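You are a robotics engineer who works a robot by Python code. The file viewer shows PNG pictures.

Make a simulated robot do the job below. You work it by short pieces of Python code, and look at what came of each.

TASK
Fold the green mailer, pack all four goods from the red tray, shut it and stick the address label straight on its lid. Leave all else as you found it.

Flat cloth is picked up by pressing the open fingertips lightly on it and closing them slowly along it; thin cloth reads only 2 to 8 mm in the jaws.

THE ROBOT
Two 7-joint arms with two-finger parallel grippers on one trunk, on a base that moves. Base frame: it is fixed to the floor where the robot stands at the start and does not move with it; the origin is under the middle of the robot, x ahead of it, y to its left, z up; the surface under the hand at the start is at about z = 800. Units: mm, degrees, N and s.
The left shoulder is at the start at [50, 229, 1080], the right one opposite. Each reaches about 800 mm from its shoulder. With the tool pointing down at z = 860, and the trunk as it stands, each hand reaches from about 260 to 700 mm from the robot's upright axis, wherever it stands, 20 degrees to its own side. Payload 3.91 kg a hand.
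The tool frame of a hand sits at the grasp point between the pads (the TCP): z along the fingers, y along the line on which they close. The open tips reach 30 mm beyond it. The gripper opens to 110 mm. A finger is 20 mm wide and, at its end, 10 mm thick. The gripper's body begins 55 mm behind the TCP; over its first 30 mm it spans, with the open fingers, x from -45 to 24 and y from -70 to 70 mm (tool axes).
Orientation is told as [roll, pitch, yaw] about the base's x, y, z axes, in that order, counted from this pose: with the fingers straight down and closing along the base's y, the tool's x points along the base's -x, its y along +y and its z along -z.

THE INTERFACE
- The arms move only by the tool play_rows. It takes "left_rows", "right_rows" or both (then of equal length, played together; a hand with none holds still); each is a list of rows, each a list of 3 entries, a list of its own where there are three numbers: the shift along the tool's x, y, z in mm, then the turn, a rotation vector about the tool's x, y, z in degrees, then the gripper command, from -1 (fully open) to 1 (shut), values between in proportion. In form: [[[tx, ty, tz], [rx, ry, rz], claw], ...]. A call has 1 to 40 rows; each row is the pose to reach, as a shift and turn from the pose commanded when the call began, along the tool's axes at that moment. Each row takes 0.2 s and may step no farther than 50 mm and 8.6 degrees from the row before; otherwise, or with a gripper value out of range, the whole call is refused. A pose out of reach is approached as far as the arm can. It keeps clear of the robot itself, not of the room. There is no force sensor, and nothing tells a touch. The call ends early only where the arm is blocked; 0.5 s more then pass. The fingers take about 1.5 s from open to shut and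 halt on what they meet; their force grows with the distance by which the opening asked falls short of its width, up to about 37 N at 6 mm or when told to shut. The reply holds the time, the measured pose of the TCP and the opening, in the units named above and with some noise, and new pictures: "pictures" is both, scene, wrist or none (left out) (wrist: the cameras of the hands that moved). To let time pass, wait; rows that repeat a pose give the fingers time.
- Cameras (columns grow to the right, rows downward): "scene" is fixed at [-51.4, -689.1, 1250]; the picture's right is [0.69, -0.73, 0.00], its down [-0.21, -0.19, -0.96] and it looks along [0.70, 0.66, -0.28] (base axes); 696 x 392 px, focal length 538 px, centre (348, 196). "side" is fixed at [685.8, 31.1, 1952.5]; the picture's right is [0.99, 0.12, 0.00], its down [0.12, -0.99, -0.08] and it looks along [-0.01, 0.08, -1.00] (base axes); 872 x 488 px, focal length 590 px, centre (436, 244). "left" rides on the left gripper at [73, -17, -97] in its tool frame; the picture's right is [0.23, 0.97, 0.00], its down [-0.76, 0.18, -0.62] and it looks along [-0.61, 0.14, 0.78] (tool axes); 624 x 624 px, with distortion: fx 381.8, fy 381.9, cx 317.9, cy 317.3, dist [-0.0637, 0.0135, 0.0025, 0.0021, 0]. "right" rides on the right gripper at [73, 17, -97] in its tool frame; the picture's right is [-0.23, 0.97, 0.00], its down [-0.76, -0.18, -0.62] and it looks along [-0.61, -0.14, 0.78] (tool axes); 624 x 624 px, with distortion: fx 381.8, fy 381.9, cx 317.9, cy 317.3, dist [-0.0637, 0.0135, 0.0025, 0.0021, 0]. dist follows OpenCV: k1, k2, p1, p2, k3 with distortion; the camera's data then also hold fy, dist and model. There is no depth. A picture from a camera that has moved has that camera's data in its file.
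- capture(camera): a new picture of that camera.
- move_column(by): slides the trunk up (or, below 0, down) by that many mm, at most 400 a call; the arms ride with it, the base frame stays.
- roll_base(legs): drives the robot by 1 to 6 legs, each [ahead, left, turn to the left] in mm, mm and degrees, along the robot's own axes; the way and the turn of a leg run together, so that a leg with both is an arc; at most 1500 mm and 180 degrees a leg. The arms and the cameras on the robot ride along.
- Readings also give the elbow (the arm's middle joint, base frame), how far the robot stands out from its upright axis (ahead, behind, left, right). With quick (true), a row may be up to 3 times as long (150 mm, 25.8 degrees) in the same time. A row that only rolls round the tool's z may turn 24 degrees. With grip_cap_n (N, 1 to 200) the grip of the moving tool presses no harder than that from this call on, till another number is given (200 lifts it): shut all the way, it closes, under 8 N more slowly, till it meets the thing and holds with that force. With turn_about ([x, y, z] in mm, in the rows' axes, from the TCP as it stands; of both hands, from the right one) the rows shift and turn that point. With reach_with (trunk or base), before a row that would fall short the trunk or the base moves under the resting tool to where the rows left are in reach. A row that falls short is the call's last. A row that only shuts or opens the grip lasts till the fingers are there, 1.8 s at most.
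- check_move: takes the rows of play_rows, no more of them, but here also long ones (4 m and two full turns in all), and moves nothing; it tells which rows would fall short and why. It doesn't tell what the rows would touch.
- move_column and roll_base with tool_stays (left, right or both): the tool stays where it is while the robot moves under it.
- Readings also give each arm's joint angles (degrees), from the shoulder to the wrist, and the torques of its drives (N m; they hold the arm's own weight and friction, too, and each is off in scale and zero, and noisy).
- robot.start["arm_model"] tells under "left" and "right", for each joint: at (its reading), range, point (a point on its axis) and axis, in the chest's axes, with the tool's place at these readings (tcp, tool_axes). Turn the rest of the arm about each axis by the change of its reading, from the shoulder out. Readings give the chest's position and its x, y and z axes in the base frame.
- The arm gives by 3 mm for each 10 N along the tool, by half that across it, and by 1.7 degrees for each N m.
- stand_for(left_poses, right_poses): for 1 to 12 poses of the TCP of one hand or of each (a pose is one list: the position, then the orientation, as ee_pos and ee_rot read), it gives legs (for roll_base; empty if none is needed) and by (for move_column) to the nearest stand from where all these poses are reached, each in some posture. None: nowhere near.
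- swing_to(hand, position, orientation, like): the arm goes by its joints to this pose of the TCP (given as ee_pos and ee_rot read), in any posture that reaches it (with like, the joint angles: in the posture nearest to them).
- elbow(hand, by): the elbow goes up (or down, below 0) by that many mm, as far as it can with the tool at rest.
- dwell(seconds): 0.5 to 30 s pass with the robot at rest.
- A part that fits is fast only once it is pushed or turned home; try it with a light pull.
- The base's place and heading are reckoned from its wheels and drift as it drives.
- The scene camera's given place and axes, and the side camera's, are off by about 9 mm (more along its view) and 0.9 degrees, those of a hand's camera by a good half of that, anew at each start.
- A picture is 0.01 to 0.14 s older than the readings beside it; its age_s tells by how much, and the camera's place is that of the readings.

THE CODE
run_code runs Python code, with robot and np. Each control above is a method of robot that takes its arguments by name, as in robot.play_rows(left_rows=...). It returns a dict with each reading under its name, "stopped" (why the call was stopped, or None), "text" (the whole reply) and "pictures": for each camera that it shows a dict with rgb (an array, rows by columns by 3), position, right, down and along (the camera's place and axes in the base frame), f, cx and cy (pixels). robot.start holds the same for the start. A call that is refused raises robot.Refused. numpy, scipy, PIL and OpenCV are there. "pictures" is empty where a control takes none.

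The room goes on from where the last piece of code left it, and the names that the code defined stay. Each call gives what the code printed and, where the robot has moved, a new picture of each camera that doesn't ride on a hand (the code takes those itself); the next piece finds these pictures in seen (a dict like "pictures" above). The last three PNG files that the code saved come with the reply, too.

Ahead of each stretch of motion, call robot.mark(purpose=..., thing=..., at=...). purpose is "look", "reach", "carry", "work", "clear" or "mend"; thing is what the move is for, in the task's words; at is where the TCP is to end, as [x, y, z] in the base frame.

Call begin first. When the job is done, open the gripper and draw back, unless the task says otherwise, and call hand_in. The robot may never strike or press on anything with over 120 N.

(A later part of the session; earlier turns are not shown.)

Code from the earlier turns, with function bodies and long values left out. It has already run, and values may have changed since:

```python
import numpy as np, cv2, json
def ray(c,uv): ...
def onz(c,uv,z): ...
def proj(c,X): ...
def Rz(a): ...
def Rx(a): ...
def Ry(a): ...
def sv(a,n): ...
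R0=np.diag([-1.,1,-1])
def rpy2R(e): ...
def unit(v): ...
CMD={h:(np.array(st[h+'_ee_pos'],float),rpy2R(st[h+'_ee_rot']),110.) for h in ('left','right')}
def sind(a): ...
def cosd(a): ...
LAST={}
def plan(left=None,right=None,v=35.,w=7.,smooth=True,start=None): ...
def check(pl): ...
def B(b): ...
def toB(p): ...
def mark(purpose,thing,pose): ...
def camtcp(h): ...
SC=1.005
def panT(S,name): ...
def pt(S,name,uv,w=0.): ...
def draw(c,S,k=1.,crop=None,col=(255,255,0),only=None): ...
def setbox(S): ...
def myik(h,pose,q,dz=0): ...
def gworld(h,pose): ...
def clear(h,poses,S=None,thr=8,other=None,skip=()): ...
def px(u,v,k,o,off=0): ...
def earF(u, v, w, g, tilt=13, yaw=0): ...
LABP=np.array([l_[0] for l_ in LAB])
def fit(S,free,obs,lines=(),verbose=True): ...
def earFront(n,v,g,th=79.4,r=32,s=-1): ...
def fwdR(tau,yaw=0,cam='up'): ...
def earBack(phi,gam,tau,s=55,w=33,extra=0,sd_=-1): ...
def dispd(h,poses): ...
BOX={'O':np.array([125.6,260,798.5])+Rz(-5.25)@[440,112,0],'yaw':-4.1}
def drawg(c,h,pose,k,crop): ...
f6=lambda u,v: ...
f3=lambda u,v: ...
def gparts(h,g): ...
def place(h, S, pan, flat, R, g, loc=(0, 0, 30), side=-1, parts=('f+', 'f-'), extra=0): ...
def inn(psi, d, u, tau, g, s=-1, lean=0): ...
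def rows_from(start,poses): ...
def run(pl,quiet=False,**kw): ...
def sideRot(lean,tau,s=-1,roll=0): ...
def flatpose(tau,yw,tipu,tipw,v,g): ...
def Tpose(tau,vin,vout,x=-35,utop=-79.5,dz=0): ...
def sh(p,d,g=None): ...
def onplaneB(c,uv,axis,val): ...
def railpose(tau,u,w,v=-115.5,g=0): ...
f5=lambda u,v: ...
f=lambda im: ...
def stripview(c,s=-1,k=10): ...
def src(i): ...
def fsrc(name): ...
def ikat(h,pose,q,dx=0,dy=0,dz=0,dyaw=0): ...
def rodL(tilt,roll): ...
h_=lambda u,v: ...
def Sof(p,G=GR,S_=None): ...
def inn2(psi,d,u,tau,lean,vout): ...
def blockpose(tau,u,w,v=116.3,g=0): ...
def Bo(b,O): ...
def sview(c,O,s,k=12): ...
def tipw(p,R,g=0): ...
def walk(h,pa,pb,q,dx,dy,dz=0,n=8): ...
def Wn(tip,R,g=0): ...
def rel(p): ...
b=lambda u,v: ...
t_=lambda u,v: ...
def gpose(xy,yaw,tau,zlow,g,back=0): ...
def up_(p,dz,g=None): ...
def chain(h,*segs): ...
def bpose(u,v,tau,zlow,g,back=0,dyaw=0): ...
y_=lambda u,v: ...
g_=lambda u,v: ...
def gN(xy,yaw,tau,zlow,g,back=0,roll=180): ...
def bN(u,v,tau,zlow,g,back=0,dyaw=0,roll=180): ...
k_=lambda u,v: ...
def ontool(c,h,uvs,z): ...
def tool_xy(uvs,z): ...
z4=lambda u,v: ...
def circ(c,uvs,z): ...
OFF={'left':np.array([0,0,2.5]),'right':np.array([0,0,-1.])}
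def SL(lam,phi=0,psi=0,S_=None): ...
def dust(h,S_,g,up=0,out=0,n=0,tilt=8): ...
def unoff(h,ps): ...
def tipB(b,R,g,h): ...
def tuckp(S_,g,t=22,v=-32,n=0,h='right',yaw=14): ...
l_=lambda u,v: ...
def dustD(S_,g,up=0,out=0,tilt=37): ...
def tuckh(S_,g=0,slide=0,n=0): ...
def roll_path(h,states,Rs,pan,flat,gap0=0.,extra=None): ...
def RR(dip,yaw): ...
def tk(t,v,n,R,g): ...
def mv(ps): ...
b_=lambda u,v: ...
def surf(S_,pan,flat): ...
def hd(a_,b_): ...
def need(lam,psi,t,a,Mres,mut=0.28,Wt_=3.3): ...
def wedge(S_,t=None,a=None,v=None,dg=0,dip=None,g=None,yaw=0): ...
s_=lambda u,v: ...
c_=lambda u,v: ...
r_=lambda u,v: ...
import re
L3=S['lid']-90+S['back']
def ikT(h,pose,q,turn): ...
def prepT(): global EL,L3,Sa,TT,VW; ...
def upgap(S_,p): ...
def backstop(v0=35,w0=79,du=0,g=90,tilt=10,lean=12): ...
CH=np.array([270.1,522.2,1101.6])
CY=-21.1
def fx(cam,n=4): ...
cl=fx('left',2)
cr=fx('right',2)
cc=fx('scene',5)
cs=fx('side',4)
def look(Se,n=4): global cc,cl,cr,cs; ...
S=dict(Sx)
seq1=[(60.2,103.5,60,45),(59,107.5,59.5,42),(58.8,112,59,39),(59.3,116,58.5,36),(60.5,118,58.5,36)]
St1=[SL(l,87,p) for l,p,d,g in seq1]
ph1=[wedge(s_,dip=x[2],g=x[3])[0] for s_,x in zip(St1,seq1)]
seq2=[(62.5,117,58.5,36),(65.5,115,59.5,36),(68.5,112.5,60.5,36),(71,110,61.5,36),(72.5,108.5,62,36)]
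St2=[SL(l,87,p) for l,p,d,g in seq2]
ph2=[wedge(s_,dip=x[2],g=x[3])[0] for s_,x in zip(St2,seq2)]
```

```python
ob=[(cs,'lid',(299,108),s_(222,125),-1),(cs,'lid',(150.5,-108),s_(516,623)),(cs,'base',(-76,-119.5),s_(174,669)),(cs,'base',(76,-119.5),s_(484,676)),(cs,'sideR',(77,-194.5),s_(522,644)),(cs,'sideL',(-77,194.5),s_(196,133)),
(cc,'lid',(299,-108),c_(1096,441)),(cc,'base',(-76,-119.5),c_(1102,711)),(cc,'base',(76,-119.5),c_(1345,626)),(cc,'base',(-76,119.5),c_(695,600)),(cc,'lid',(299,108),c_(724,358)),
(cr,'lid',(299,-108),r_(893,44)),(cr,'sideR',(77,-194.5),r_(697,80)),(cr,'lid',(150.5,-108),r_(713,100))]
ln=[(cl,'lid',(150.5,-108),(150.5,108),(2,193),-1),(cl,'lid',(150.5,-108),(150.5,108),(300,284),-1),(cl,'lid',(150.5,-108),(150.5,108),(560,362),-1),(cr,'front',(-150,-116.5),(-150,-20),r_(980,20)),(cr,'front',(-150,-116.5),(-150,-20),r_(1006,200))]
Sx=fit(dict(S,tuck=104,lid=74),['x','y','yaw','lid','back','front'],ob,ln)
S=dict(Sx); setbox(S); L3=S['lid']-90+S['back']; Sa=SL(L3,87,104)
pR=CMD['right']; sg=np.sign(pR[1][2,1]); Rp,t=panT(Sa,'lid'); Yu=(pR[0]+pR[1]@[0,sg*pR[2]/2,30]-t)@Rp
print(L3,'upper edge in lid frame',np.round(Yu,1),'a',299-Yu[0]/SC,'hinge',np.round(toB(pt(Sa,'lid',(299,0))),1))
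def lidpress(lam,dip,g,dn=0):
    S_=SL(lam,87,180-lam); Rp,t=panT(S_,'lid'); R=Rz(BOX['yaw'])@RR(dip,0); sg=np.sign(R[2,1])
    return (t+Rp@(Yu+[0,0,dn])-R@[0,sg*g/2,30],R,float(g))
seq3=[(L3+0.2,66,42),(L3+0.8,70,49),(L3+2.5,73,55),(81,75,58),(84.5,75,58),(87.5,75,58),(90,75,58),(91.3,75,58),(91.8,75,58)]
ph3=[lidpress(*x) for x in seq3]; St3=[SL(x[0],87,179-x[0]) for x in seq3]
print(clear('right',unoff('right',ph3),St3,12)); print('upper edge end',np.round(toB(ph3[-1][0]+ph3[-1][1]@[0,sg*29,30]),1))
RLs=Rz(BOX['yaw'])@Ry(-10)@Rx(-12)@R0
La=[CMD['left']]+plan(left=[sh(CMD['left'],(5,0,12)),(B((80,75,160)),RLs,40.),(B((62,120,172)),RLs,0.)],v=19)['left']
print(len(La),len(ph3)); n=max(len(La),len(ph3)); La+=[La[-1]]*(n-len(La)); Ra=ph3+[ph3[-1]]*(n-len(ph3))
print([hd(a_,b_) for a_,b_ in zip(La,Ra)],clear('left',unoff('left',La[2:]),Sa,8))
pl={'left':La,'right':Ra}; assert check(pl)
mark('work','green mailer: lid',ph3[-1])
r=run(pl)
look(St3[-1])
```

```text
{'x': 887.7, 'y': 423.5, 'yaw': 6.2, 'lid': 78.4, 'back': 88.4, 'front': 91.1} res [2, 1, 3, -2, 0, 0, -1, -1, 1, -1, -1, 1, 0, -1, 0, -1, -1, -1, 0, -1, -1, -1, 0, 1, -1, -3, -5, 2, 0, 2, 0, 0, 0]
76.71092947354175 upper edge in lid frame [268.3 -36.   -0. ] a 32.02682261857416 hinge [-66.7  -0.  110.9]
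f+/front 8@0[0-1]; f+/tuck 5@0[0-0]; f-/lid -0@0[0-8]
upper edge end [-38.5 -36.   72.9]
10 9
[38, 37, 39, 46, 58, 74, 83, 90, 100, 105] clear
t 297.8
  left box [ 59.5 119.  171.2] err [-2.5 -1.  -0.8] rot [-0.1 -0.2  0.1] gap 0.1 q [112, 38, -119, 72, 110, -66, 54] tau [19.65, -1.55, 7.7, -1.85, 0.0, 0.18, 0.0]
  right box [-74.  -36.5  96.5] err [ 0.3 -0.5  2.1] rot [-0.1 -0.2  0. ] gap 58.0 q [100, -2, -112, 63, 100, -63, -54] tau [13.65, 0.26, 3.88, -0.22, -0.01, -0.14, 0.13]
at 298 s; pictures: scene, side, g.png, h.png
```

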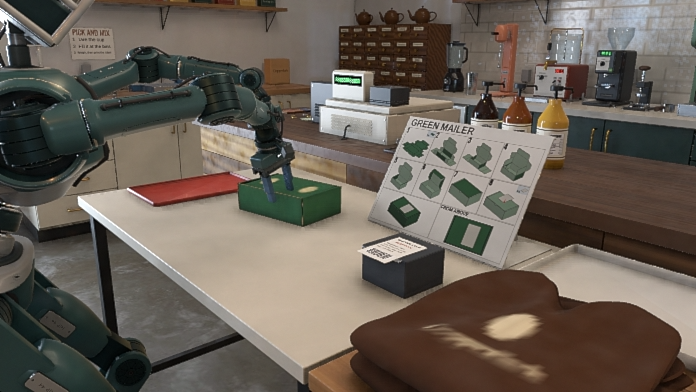

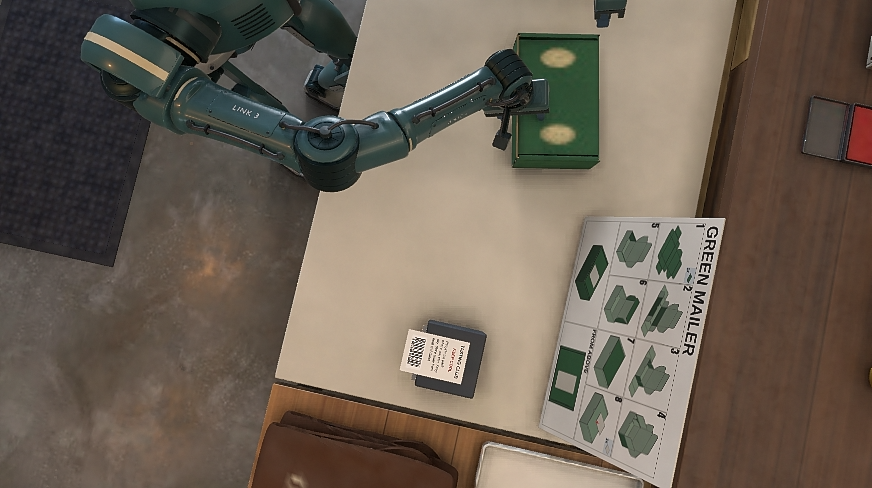

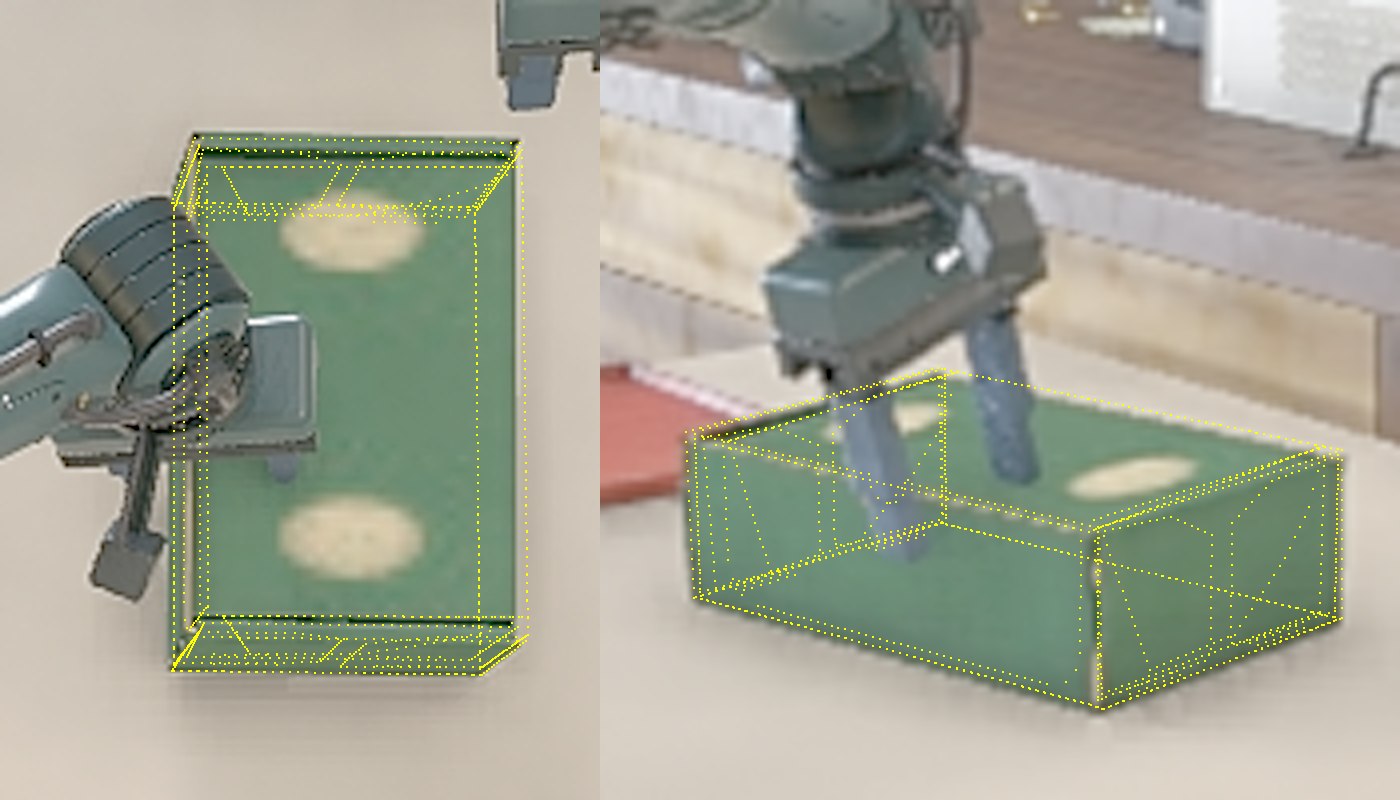

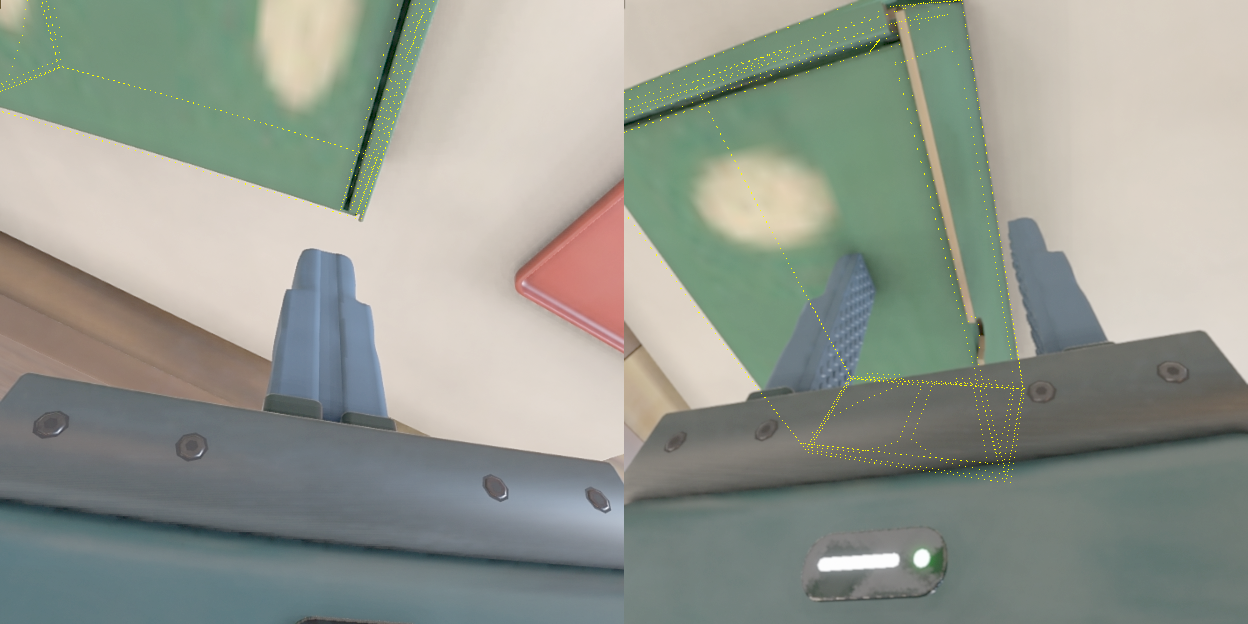

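```python
cs=fx('side',12); cc=fx('scene',12)
sv(np.hstack([f(draw(cs,None,9,(390,310,500,410))),f(draw(cc,None,9,(350,215,450,315)))]),'g.png')
a=draw(cs,None,8,(535,310,665,460)); a=np.rot90(np.asarray(a),1)
sv(f(np.ascontiguousarray(a)),'h.png')
print(LABP)
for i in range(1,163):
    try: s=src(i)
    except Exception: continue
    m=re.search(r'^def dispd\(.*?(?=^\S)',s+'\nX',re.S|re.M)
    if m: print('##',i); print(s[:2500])
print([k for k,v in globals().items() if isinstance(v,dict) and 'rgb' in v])
```

```text
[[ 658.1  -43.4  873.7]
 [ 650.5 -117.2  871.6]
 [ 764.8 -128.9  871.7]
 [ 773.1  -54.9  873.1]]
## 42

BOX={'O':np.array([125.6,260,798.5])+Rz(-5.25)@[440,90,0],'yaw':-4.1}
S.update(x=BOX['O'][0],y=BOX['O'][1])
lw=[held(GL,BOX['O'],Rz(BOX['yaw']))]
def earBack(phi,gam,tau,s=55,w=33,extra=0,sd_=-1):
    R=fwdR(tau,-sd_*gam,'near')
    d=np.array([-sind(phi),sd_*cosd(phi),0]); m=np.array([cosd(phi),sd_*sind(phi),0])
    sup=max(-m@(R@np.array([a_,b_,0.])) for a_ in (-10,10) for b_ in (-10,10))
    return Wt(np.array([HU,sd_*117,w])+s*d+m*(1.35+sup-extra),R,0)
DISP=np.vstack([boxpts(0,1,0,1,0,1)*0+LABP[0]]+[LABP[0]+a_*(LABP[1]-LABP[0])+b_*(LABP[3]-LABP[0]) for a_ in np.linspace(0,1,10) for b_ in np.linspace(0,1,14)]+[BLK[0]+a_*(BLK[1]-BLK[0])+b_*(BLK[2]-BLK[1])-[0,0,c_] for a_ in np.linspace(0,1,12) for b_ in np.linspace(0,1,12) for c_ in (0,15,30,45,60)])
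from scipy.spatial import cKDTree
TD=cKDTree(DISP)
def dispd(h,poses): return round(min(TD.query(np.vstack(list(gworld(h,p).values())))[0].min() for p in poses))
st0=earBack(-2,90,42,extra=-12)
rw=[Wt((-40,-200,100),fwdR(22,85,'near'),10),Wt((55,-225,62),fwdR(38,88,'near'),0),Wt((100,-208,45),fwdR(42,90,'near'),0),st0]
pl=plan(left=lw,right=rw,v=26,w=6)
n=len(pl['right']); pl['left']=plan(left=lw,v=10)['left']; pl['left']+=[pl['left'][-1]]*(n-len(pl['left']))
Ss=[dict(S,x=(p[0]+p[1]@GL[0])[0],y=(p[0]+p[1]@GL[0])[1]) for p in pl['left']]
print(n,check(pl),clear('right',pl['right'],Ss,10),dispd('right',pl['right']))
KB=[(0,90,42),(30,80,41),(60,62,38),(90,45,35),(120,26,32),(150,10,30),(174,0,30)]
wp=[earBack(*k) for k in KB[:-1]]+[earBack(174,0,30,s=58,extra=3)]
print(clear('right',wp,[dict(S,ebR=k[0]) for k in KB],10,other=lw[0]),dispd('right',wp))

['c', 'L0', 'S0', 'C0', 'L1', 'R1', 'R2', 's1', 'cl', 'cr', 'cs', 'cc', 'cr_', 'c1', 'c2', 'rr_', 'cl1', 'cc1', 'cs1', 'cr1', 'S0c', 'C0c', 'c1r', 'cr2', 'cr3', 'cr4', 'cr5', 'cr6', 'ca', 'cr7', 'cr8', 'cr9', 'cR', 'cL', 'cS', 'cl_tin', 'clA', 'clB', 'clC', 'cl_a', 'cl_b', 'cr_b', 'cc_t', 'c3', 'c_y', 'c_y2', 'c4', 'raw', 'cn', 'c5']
at 298 s; pictures: g.png, h.png
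```

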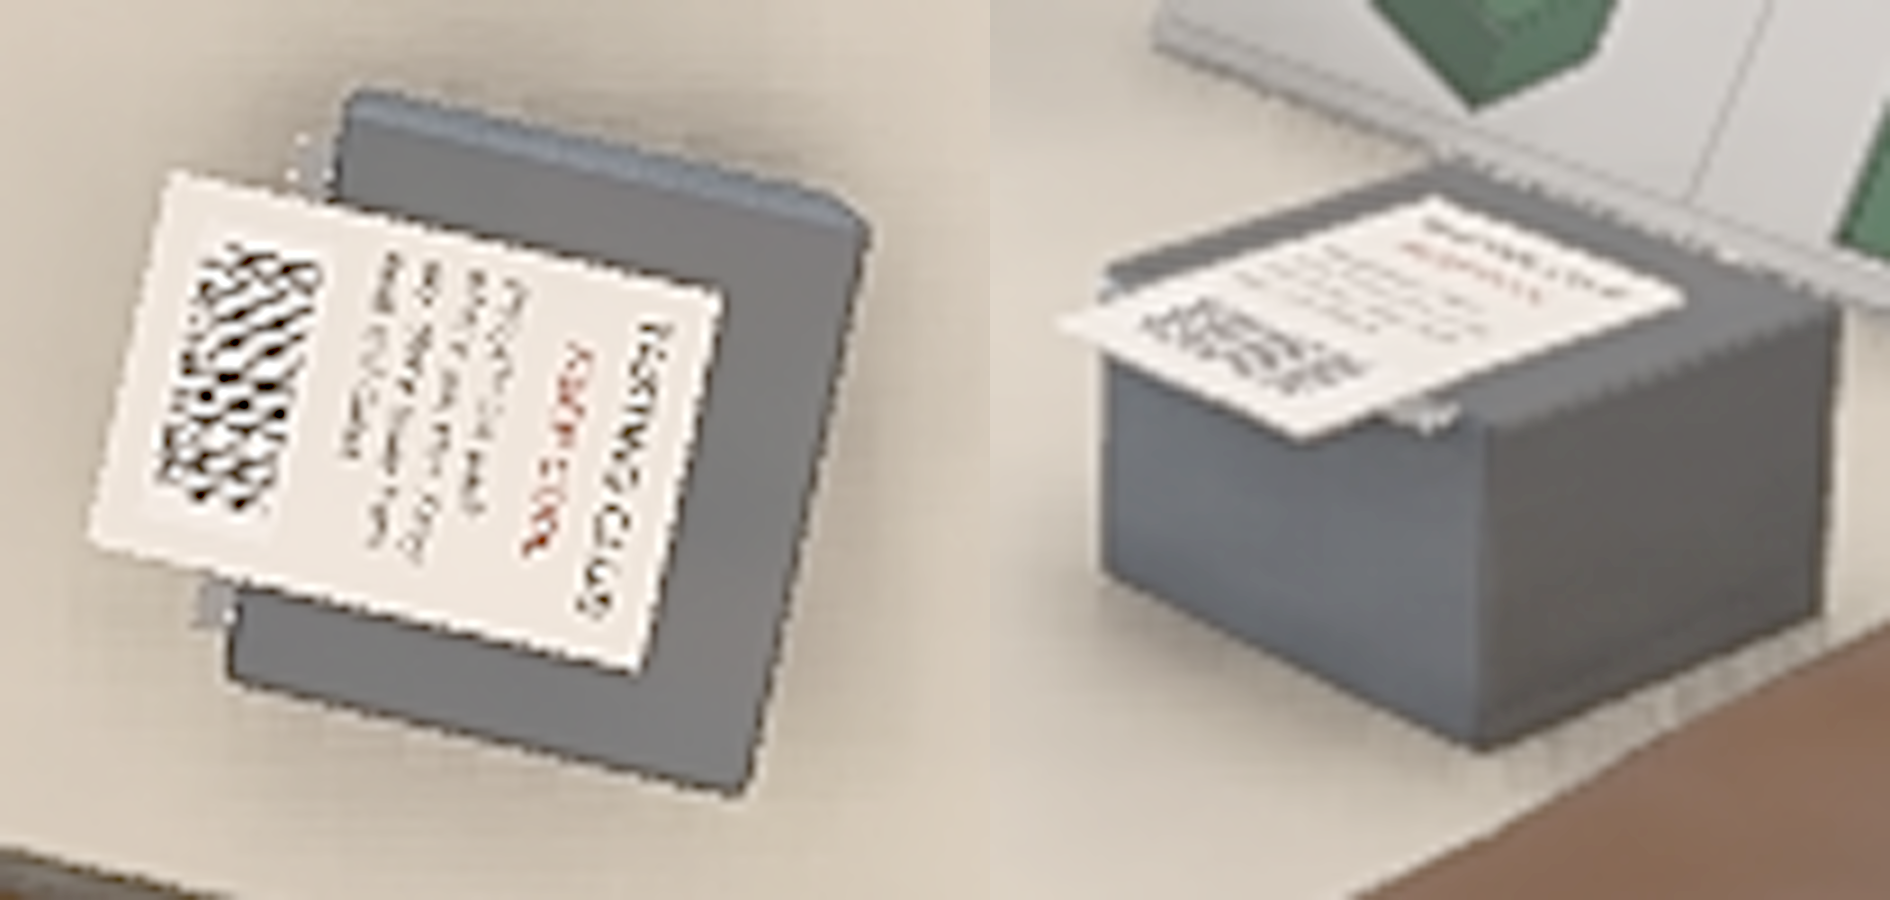

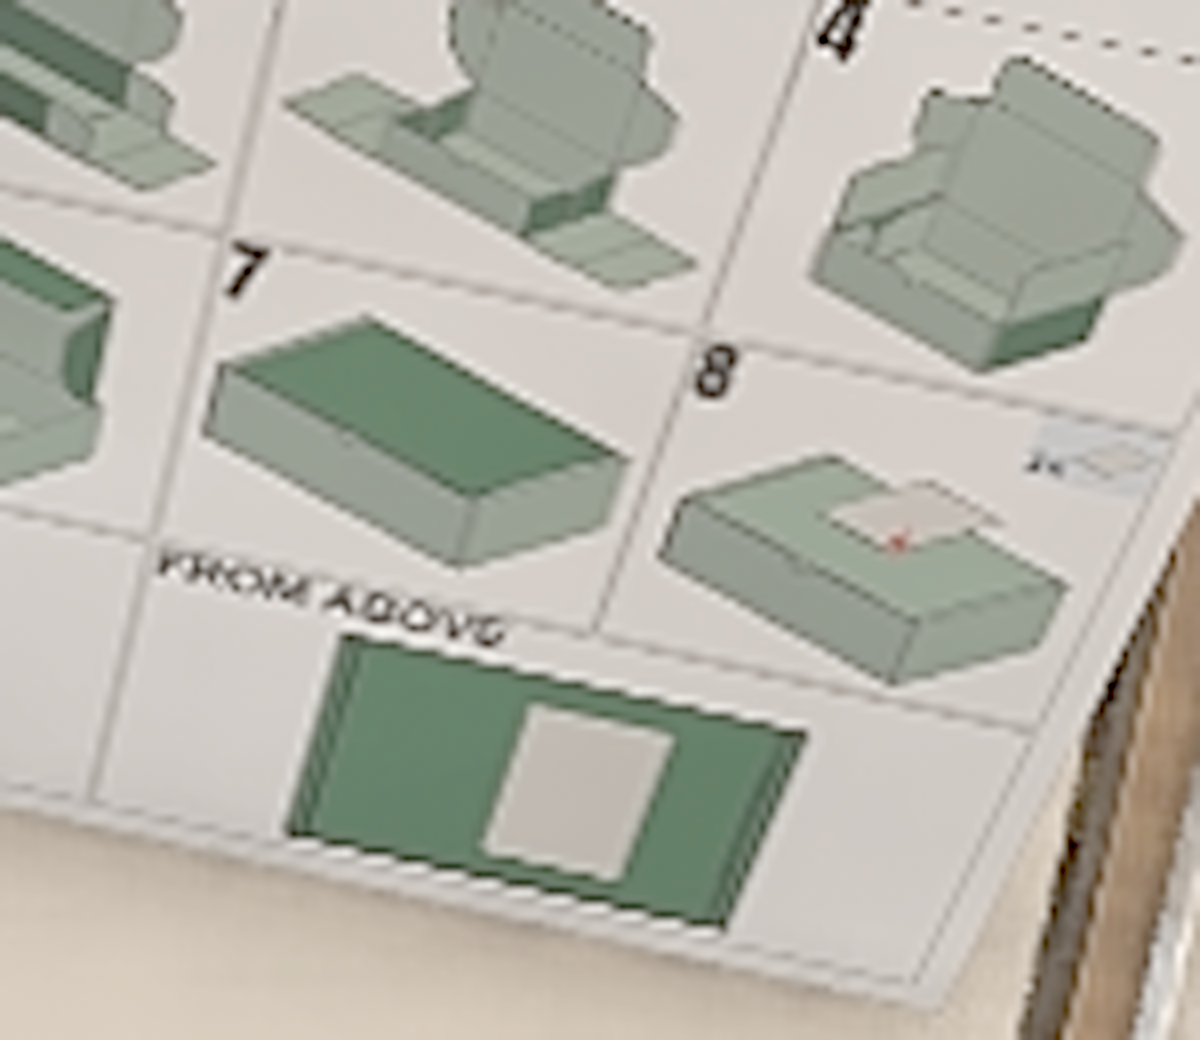

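```python
import cv2
a_=lambda u,v:px(u,v,9,(390,310)); b_=lambda u,v:px(u,v,9,(350,215),990)
def tri2(obs):
    A=np.zeros((3,3)); b=np.zeros(3)
    for c,uv in obs:
        d=unit(ray(c,[uv])[0]); M=np.eye(3)-np.outer(d,d); A+=M; b+=M@c['position']
    X=np.linalg.solve(A,b); return X,[np.round(proj(c,X)[0]-uv,1).tolist() for c,uv in obs]
LC=[]
for nm,p,q in (('NL',(170,170),(1055,323)),('NR',(86,538),(1301,440)),('FR',(640,672),(1690,296)),('FL',(723,293),(1435,196)),('lipR',(195,622),(1425,428)),('blkNR',(230,680),(1482,428)),('blkFR',(745,798),(1842,300))):
    X,e=tri2([(cs,a_(*p)),(cc,b_(*q))]); print(nm,np.round(X,1),e); LC.append(X)
LC=np.array(LC); ax=unit((LC[2]+LC[3]-LC[0]-LC[1])*[1,1,0]); print('yaw',np.degrees(np.arctan2(ax[1],ax[0])),'len',np.linalg.norm(LC[2]+LC[3]-LC[0]-LC[1])/2,'lip',(LC[4]-LC[1])@ax,'blk',(LC[5]-LC[1])@ax)
H=cv2.getPerspectiveTransform(np.float32([(342,635),(807,735),(724,929),(287,832)]),np.float32([(77,120.5),(77,-120.5),(-77,-120.5),(-77,120.5)]))
print(cv2.perspectiveTransform(np.float32([[(531,704),(675,736),(622,880),(483,849)]]),H).round(1))
for z in (820,850,880): print(z,np.round(onz(cs,[(290,411),(350,424),(440,452),(456,468)],z)[:,:2]).tolist())
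print('table edge',np.round(onz(cs,[(276,378),(320,185),(366,0)],798.5)[:,:2]).tolist())
sv(np.hstack([f(draw(cs,None,3.4,(230,300,520,488))),f(draw(cc,None,2.6,(300,146,696,392)))])[:, :1990],'g.png')
```

```text
NL [658.9 -40.6 871.9] [[0.2, 0.2], [-0.3, 0.0]]
NR [ 650.6 -115.5  870.3] [[-0.0, -0.0], [0.0, -0.0]]
FR [ 764.5 -128.5  872.7] [[-0.1, -0.1], [0.1, -0.0]]
FL [773.  -51.9 873.3] [[0.1, 0.2], [-0.2, 0.0]]
lipR [ 674.  -129.1  869.9] [[-0.2, -0.3], [0.4, -0.0]]
blkNR [ 681.7 -138.7  870.5] [[-0.5, -0.8], [1.0, -0.1]]
blkFR [ 788.5 -151.   871.3] [[-0.1, -0.1], [0.1, -0.0]]
yaw -6.08595353121671 len 114.69642514148264 lip 24.762569061479773 blk 33.48107446665927
[[[ 57.3  17. ]
  [ 56.6 -58.3]
  [-56.8 -59.7]
  [-56.6  16.2]]]
820 [[454.0, -223.0], [569.0, -234.0], [744.0, -266.0], [777.0, -292.0]]
850 [[460.0, -216.0], [572.0, -227.0], [743.0, -258.0], [775.0, -283.0]]
880 [[466.0, -210.0], [576.0, -220.0], [741.0, -250.0], [773.0, -274.0]]
table edge [[414.0, -169.0], [448.0, 215.0], [490.0, 603.0]]
Traceback (most recent call last):
  File "code183", line 17, in <module>
    sv(np.hstack([f(draw(cs,None,3.4,(230,300,520,488))),f(draw(cc,None,2.6,(300,146,696,392)))])[:, :1990],'g.png')
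       ~~~~~~~~~^^^^^^^^^^^^^^^^^^^^^^^^^^^^^^^^^^^^^^^^^^^^^^^^^^^^^^^^^^^^^^^^^^^^^^^^^^^^^^^^^
ValueError: all the input array dimensions except for the concatenation axis must match exactly, but along dimension 0, the array at index 0 has size 639 and the array at index 1 has size 640
at 298 s; pictures: none, as the robot has not moved
```

```python
LY=-6.1; NE=(LC[0]+LC[1])/2; NE[2]=871.6; ax=np.array([cosd(LY),sind(LY),0])
def labp(d,dz=0,dip=7,g=34,dy=0): return tipw(NE+ax*d+[0,0,dz]+np.array([-ax[1],ax[0],0])*dy+OFF['right'],RR(dip,LY),float(g))
pre=labp(-22,4)
pR=CMD['right']
rw=[up_(pR,14),tipw(B((-95,-75,125)),RR(60,4),50.),tipw((690,170,925),RR(32,-1),38.),tipw((622,0,893),RR(13,-5),34.),labp(-36,7,8),pre]
pl=chain('right',([rw[0]],10,5),(rw[1:],40,7.5))
P=pl['right']; print(len(P),clear('right',unoff('right',P[2:]),SL(90,87,90),14,other=CMD['left']),dispd('right',P))
q=np.array(LAST['r']['right_joint angles']); Q=[]
for p in P+[labp(17)]: q,e,a__,pts=myik('right',p,q); Q.append(np.r_[q,e])
print(np.round(np.min(Q,0)),np.round(np.max(Q,0)),np.round(Q[-1]))
print('elbow',np.round(CH+Rz(CY)@pts[3]),'wrist',np.round(CH+Rz(CY)@pts[5]))
G=np.vstack(list(gworld('right',labp(17)).values())); print(G.min(0),G.max(0))
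print(robot.check_move(right_rows=rows_from(CMD['right'],P+[labp(17)]))['text'])
```

```text
18 clear 27
[  14.    1.  -90.   63. -103.  -79.  -54.    0.] [ 89.  88. -46. 130.  79. -18.  90.   0.] [  37.   75.  -64.   90. -103.  -18.   90.    0.]
elbow [ 189.   -8. 1030.] wrist [455. -57. 897.]
[ 400.6 -169.3  825.4] [676.   -3.  951.1]
every row is in reach
at 298 s; pictures: scene, side
```

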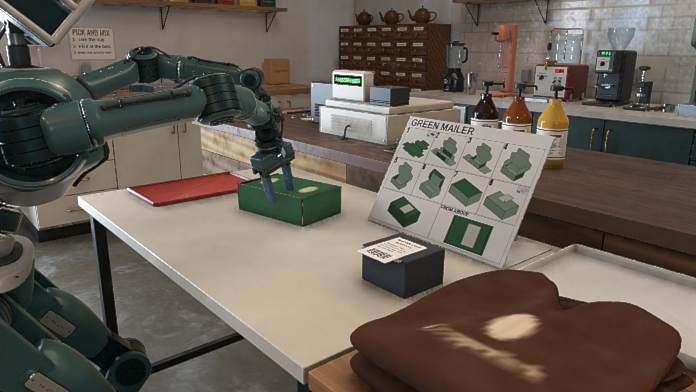

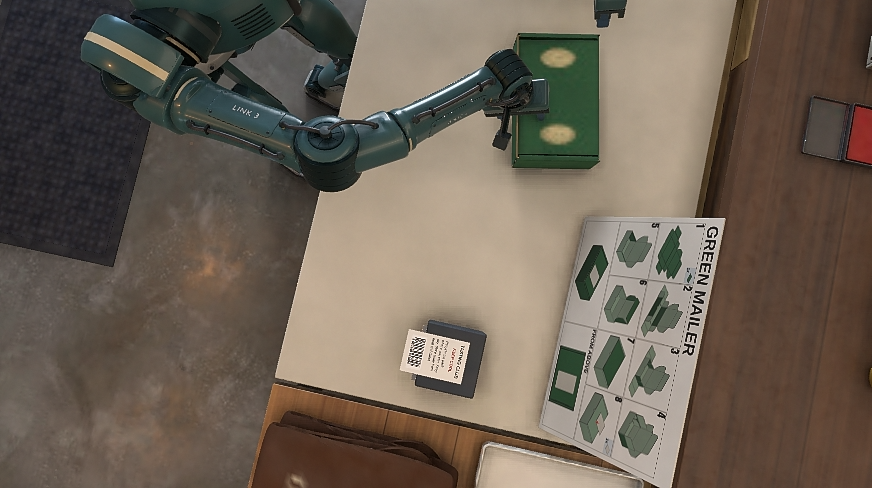

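```python
mark('reach','address label',labp(17))
r=run(pl)
cl=fx('left',2); cr=fx('right',3); cc=fx('scene',6); cs=fx('side',6)
Sc=SL(90,87,90)
sv(np.hstack([f(draw(cs,None,4,(470,0,620,200))),f(draw(cc,None,6.4,(225,115,350,240)))]),'g.png')
im=np.array(f(draw(cr,None,1.6,(0,0,624,624))))
for X in LC[:7]:
    u,v=(proj(cr,X)[0]+0.5)*1.6; cv2.circle(im,(int(u),int(v)),4,(255,0,0),1)
sv(np.hstack([im,np.array(f(draw(cl,None,1.6,(0,0,624,624))))])[:,:1996],'h.png')
```

```text
t 302.0
  right box [-334.4 -465.2   80.6] err [ 1.7 -2.6  0.8] rot [ 0.1 -0.1  0.1] gap 33.6 q [80, 82, -117, 96, -94, -29, 88] tau [7.47, 1.09, 6.37, 1.07, -0.07, -1.13, 0.06]
at 302 s; pictures: scene, side, g.png, h.png
```

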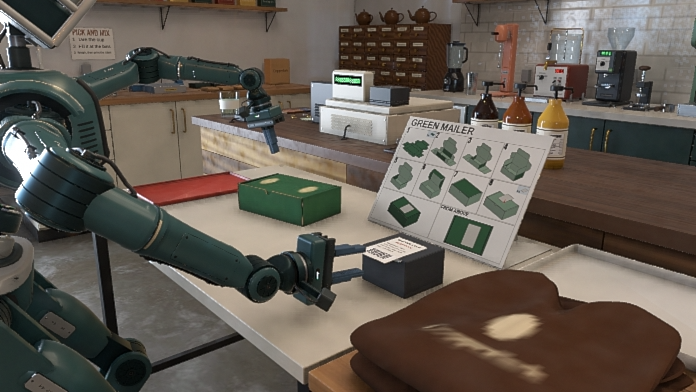

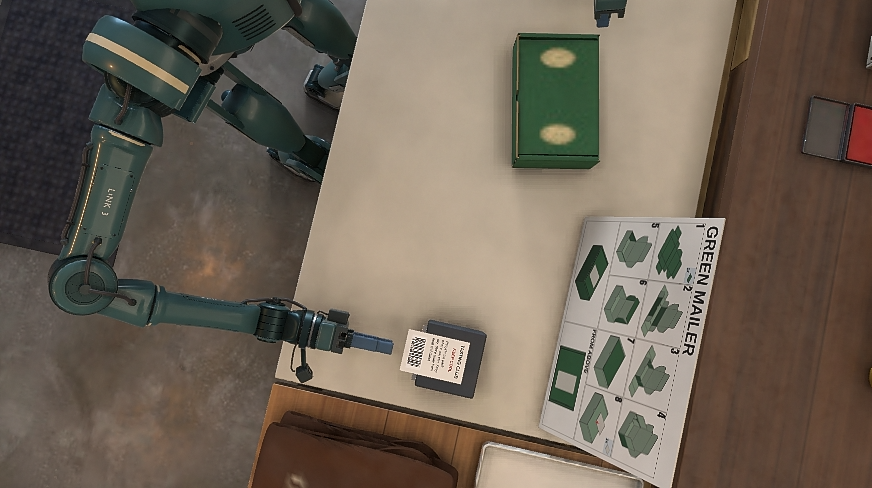

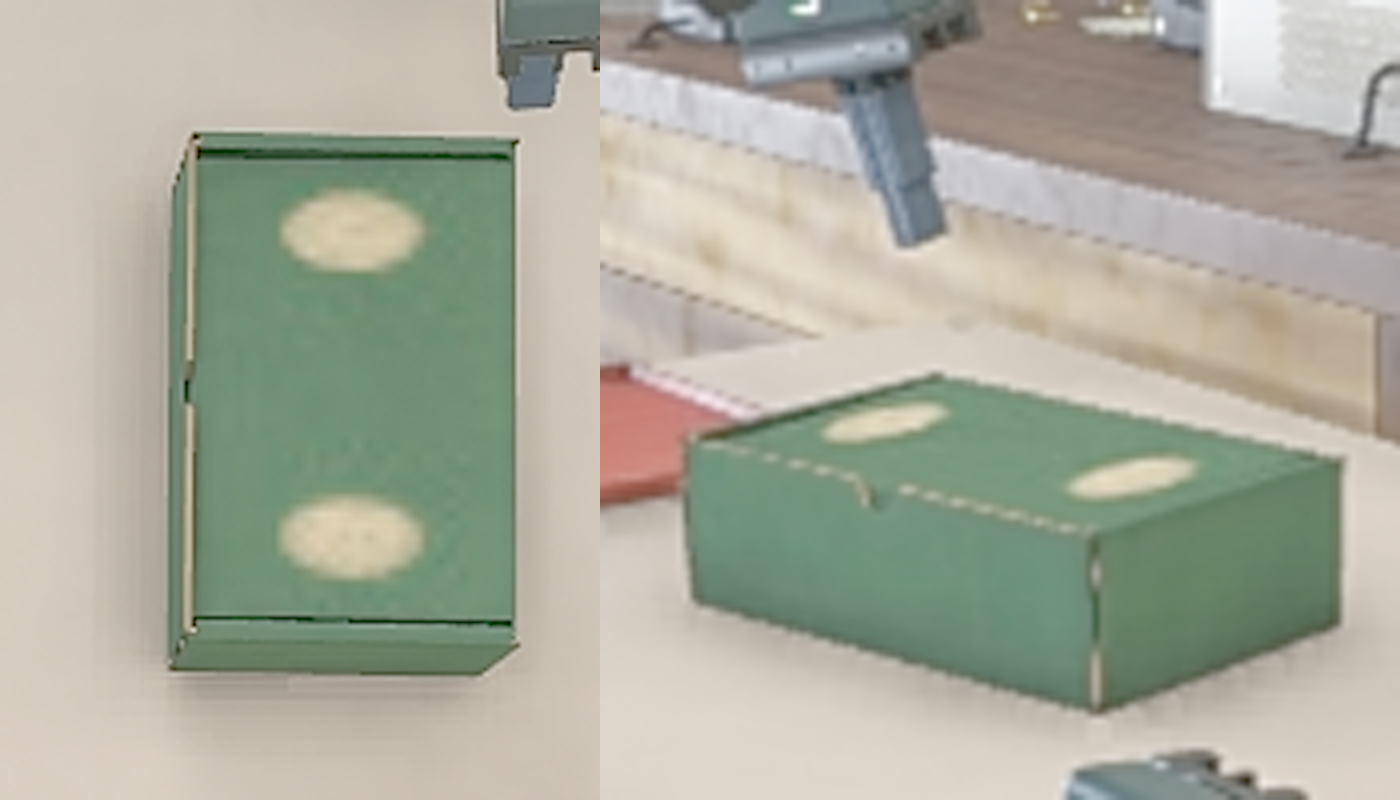

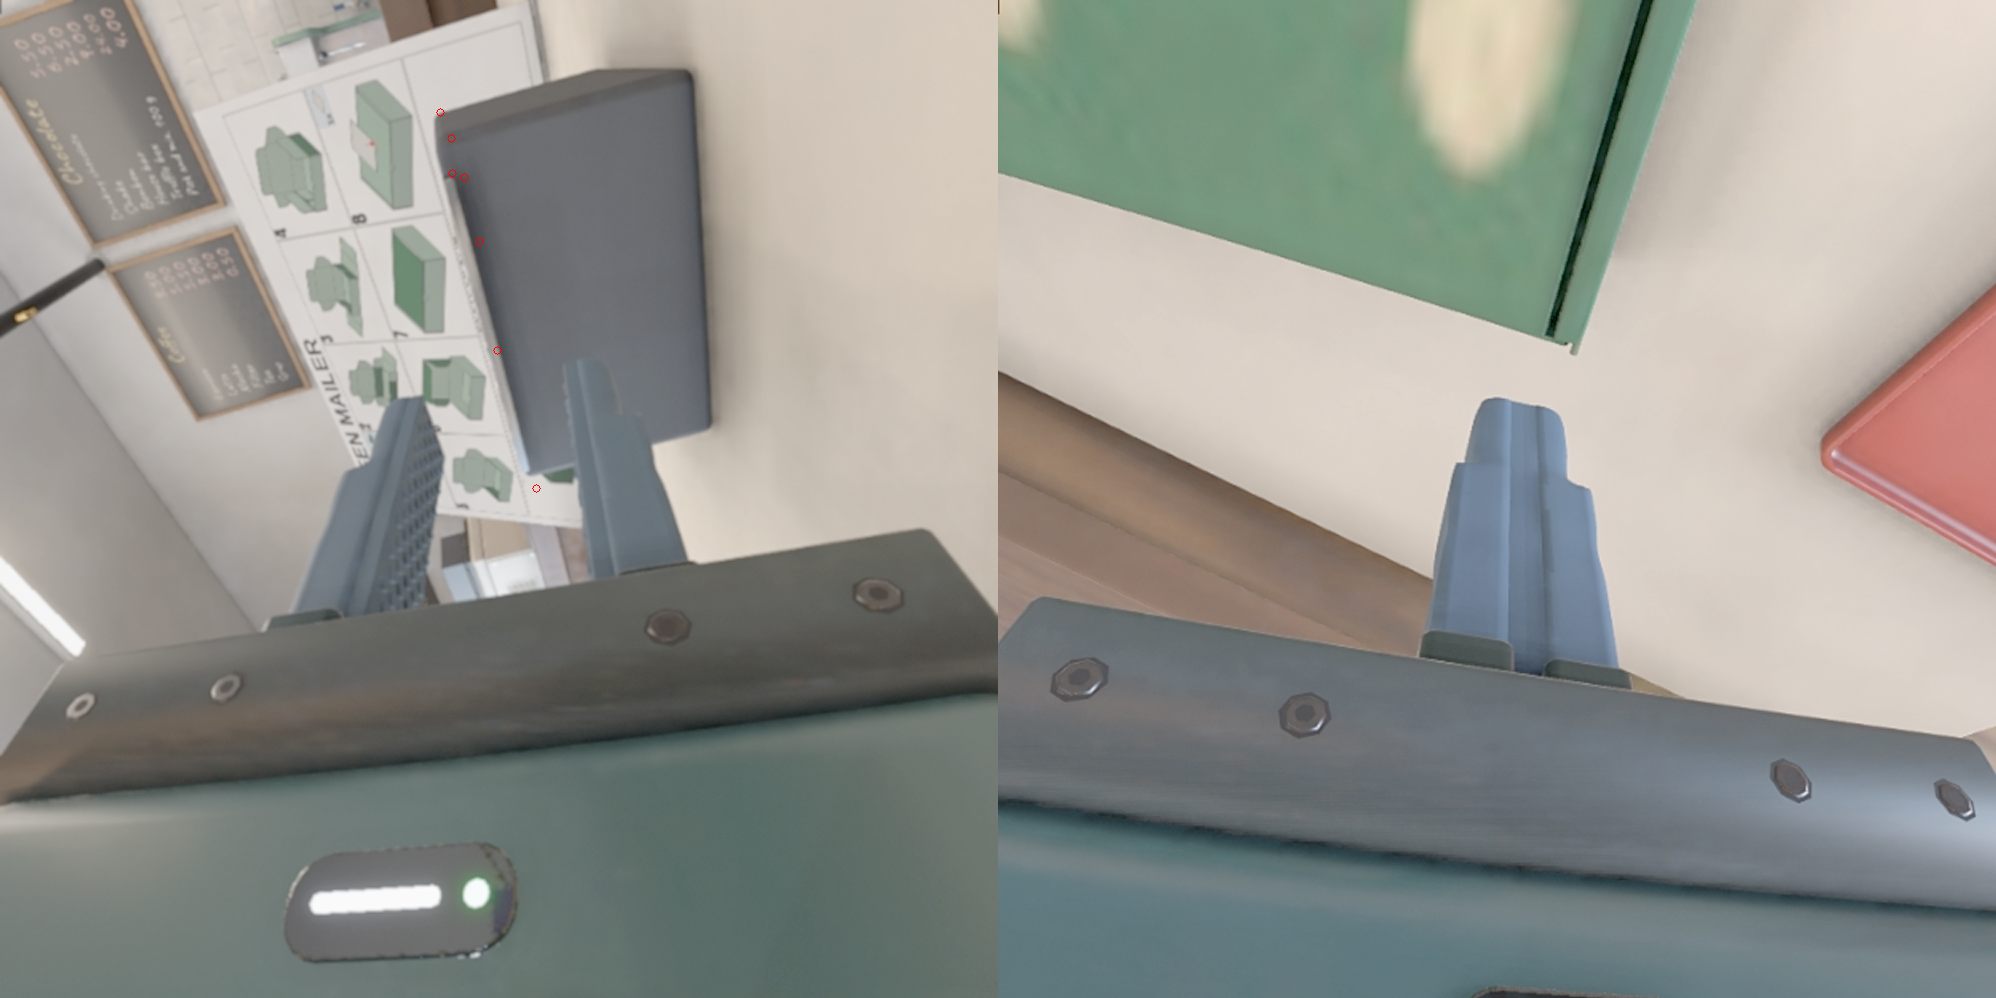

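```python
im=np.array(f(draw(cr,None,4,(240,60,400,320))))
for X in LC[:7]:
    u,v=(proj(cr,X)[0]+0.5-[240,60])*4; cv2.circle(im,(int(u),int(v)),4,(255,0,0),1)
sv(im,'h.png')
p_,R_=np.array(r['right_ee_pos']),rpy2R(r['right_ee_rot'])
tips=[p_+R_@[a,b,30] for a in (-10,10) for b in (-27,-17,17,27)]
def marks(c,k,crop,Xs):
    im=np.array(f(draw(c,None,k,crop)))
    for X in Xs:
        u,v=(proj(c,X)[0]+0.5-crop[:2])*k; cv2.circle(im,(int(u),int(v)),3,(255,0,0),-1)
    return im
sv(np.hstack([marks(cs,9,(350,310,450,400),tips),marks(cc,9,(320,215,420,305),tips)]),'g.png')
print(cr['position'],p_+R_@[0,0,30],camtcp('right')[0]+R_@[0,0,30])
```

```text
[ 494.1 -135.4  871.8] [634.8 -78.  875.5] [634.4 -77.2 875.9]
at 302 s; pictures: h.png, g.png
```

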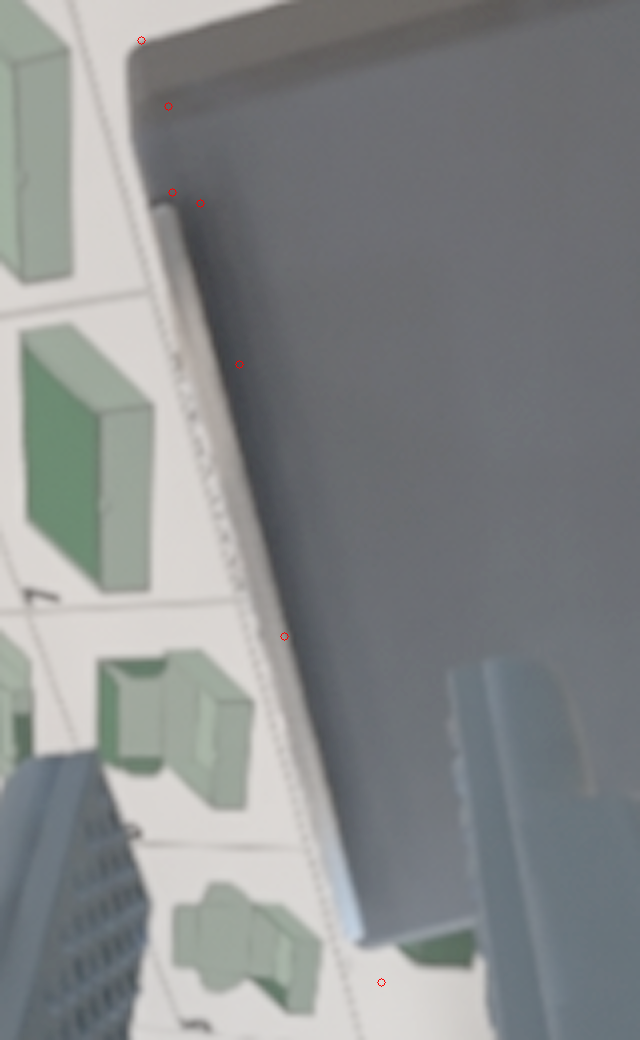

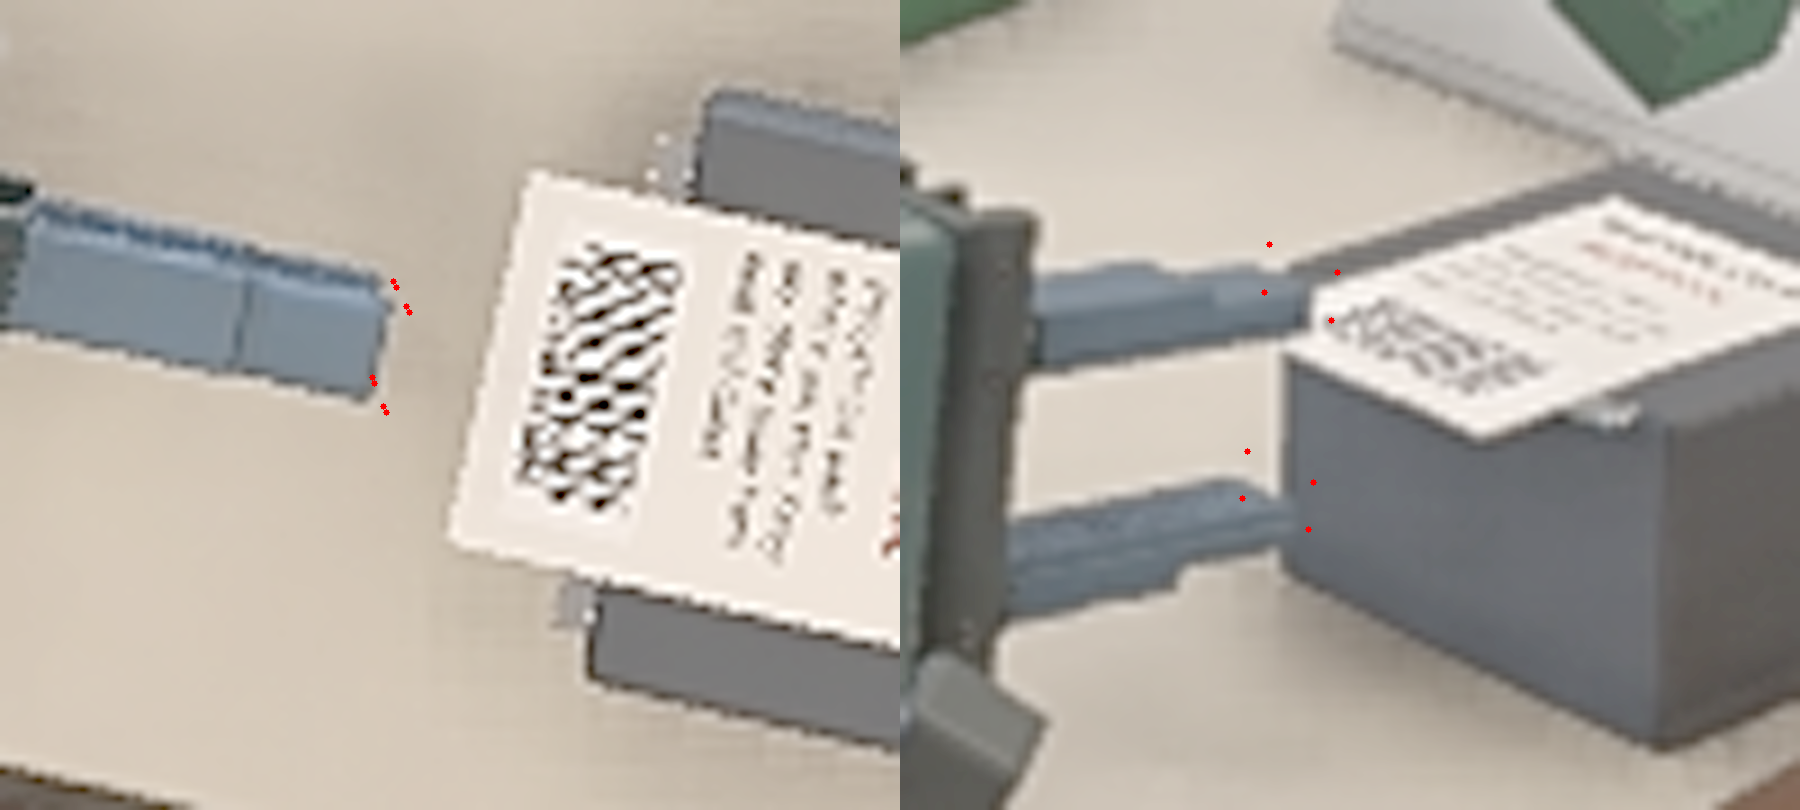

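```python
gl=labp(20,4.2,g=24)
mark('reach','address label',gl)
r=run({'right':[labp(-14,4,g=34),labp(0,4.1,g=30),labp(13,4.2,g=27),gl]},quiet=True)
r=run({'right':[up_(gl,0,0)]})
cr=fx('right',2); cc=fx('scene',5); cs=fx('side',5)
sv(np.hstack([marks(cs,8,(370,305,490,405),[]),marks(cc,8,(335,210,455,310),[])]),'g.png')
sv(f(draw(cr,None,2.4,(160,60,480,420))),'h.png')
```

```text
t 303.8
  right box [-293.  -473.1   82.4] err [ 2.  -1.5  2.4] rot [-0.1 -0.6  0. ] gap 0.0 q [80, 75, -115, 90, -90, -28, 88] tau [7.27, 1.0, 4.84, 0.97, -0.1, -0.43, 0.11]
at 304 s; pictures: scene, side, g.png, h.png
```

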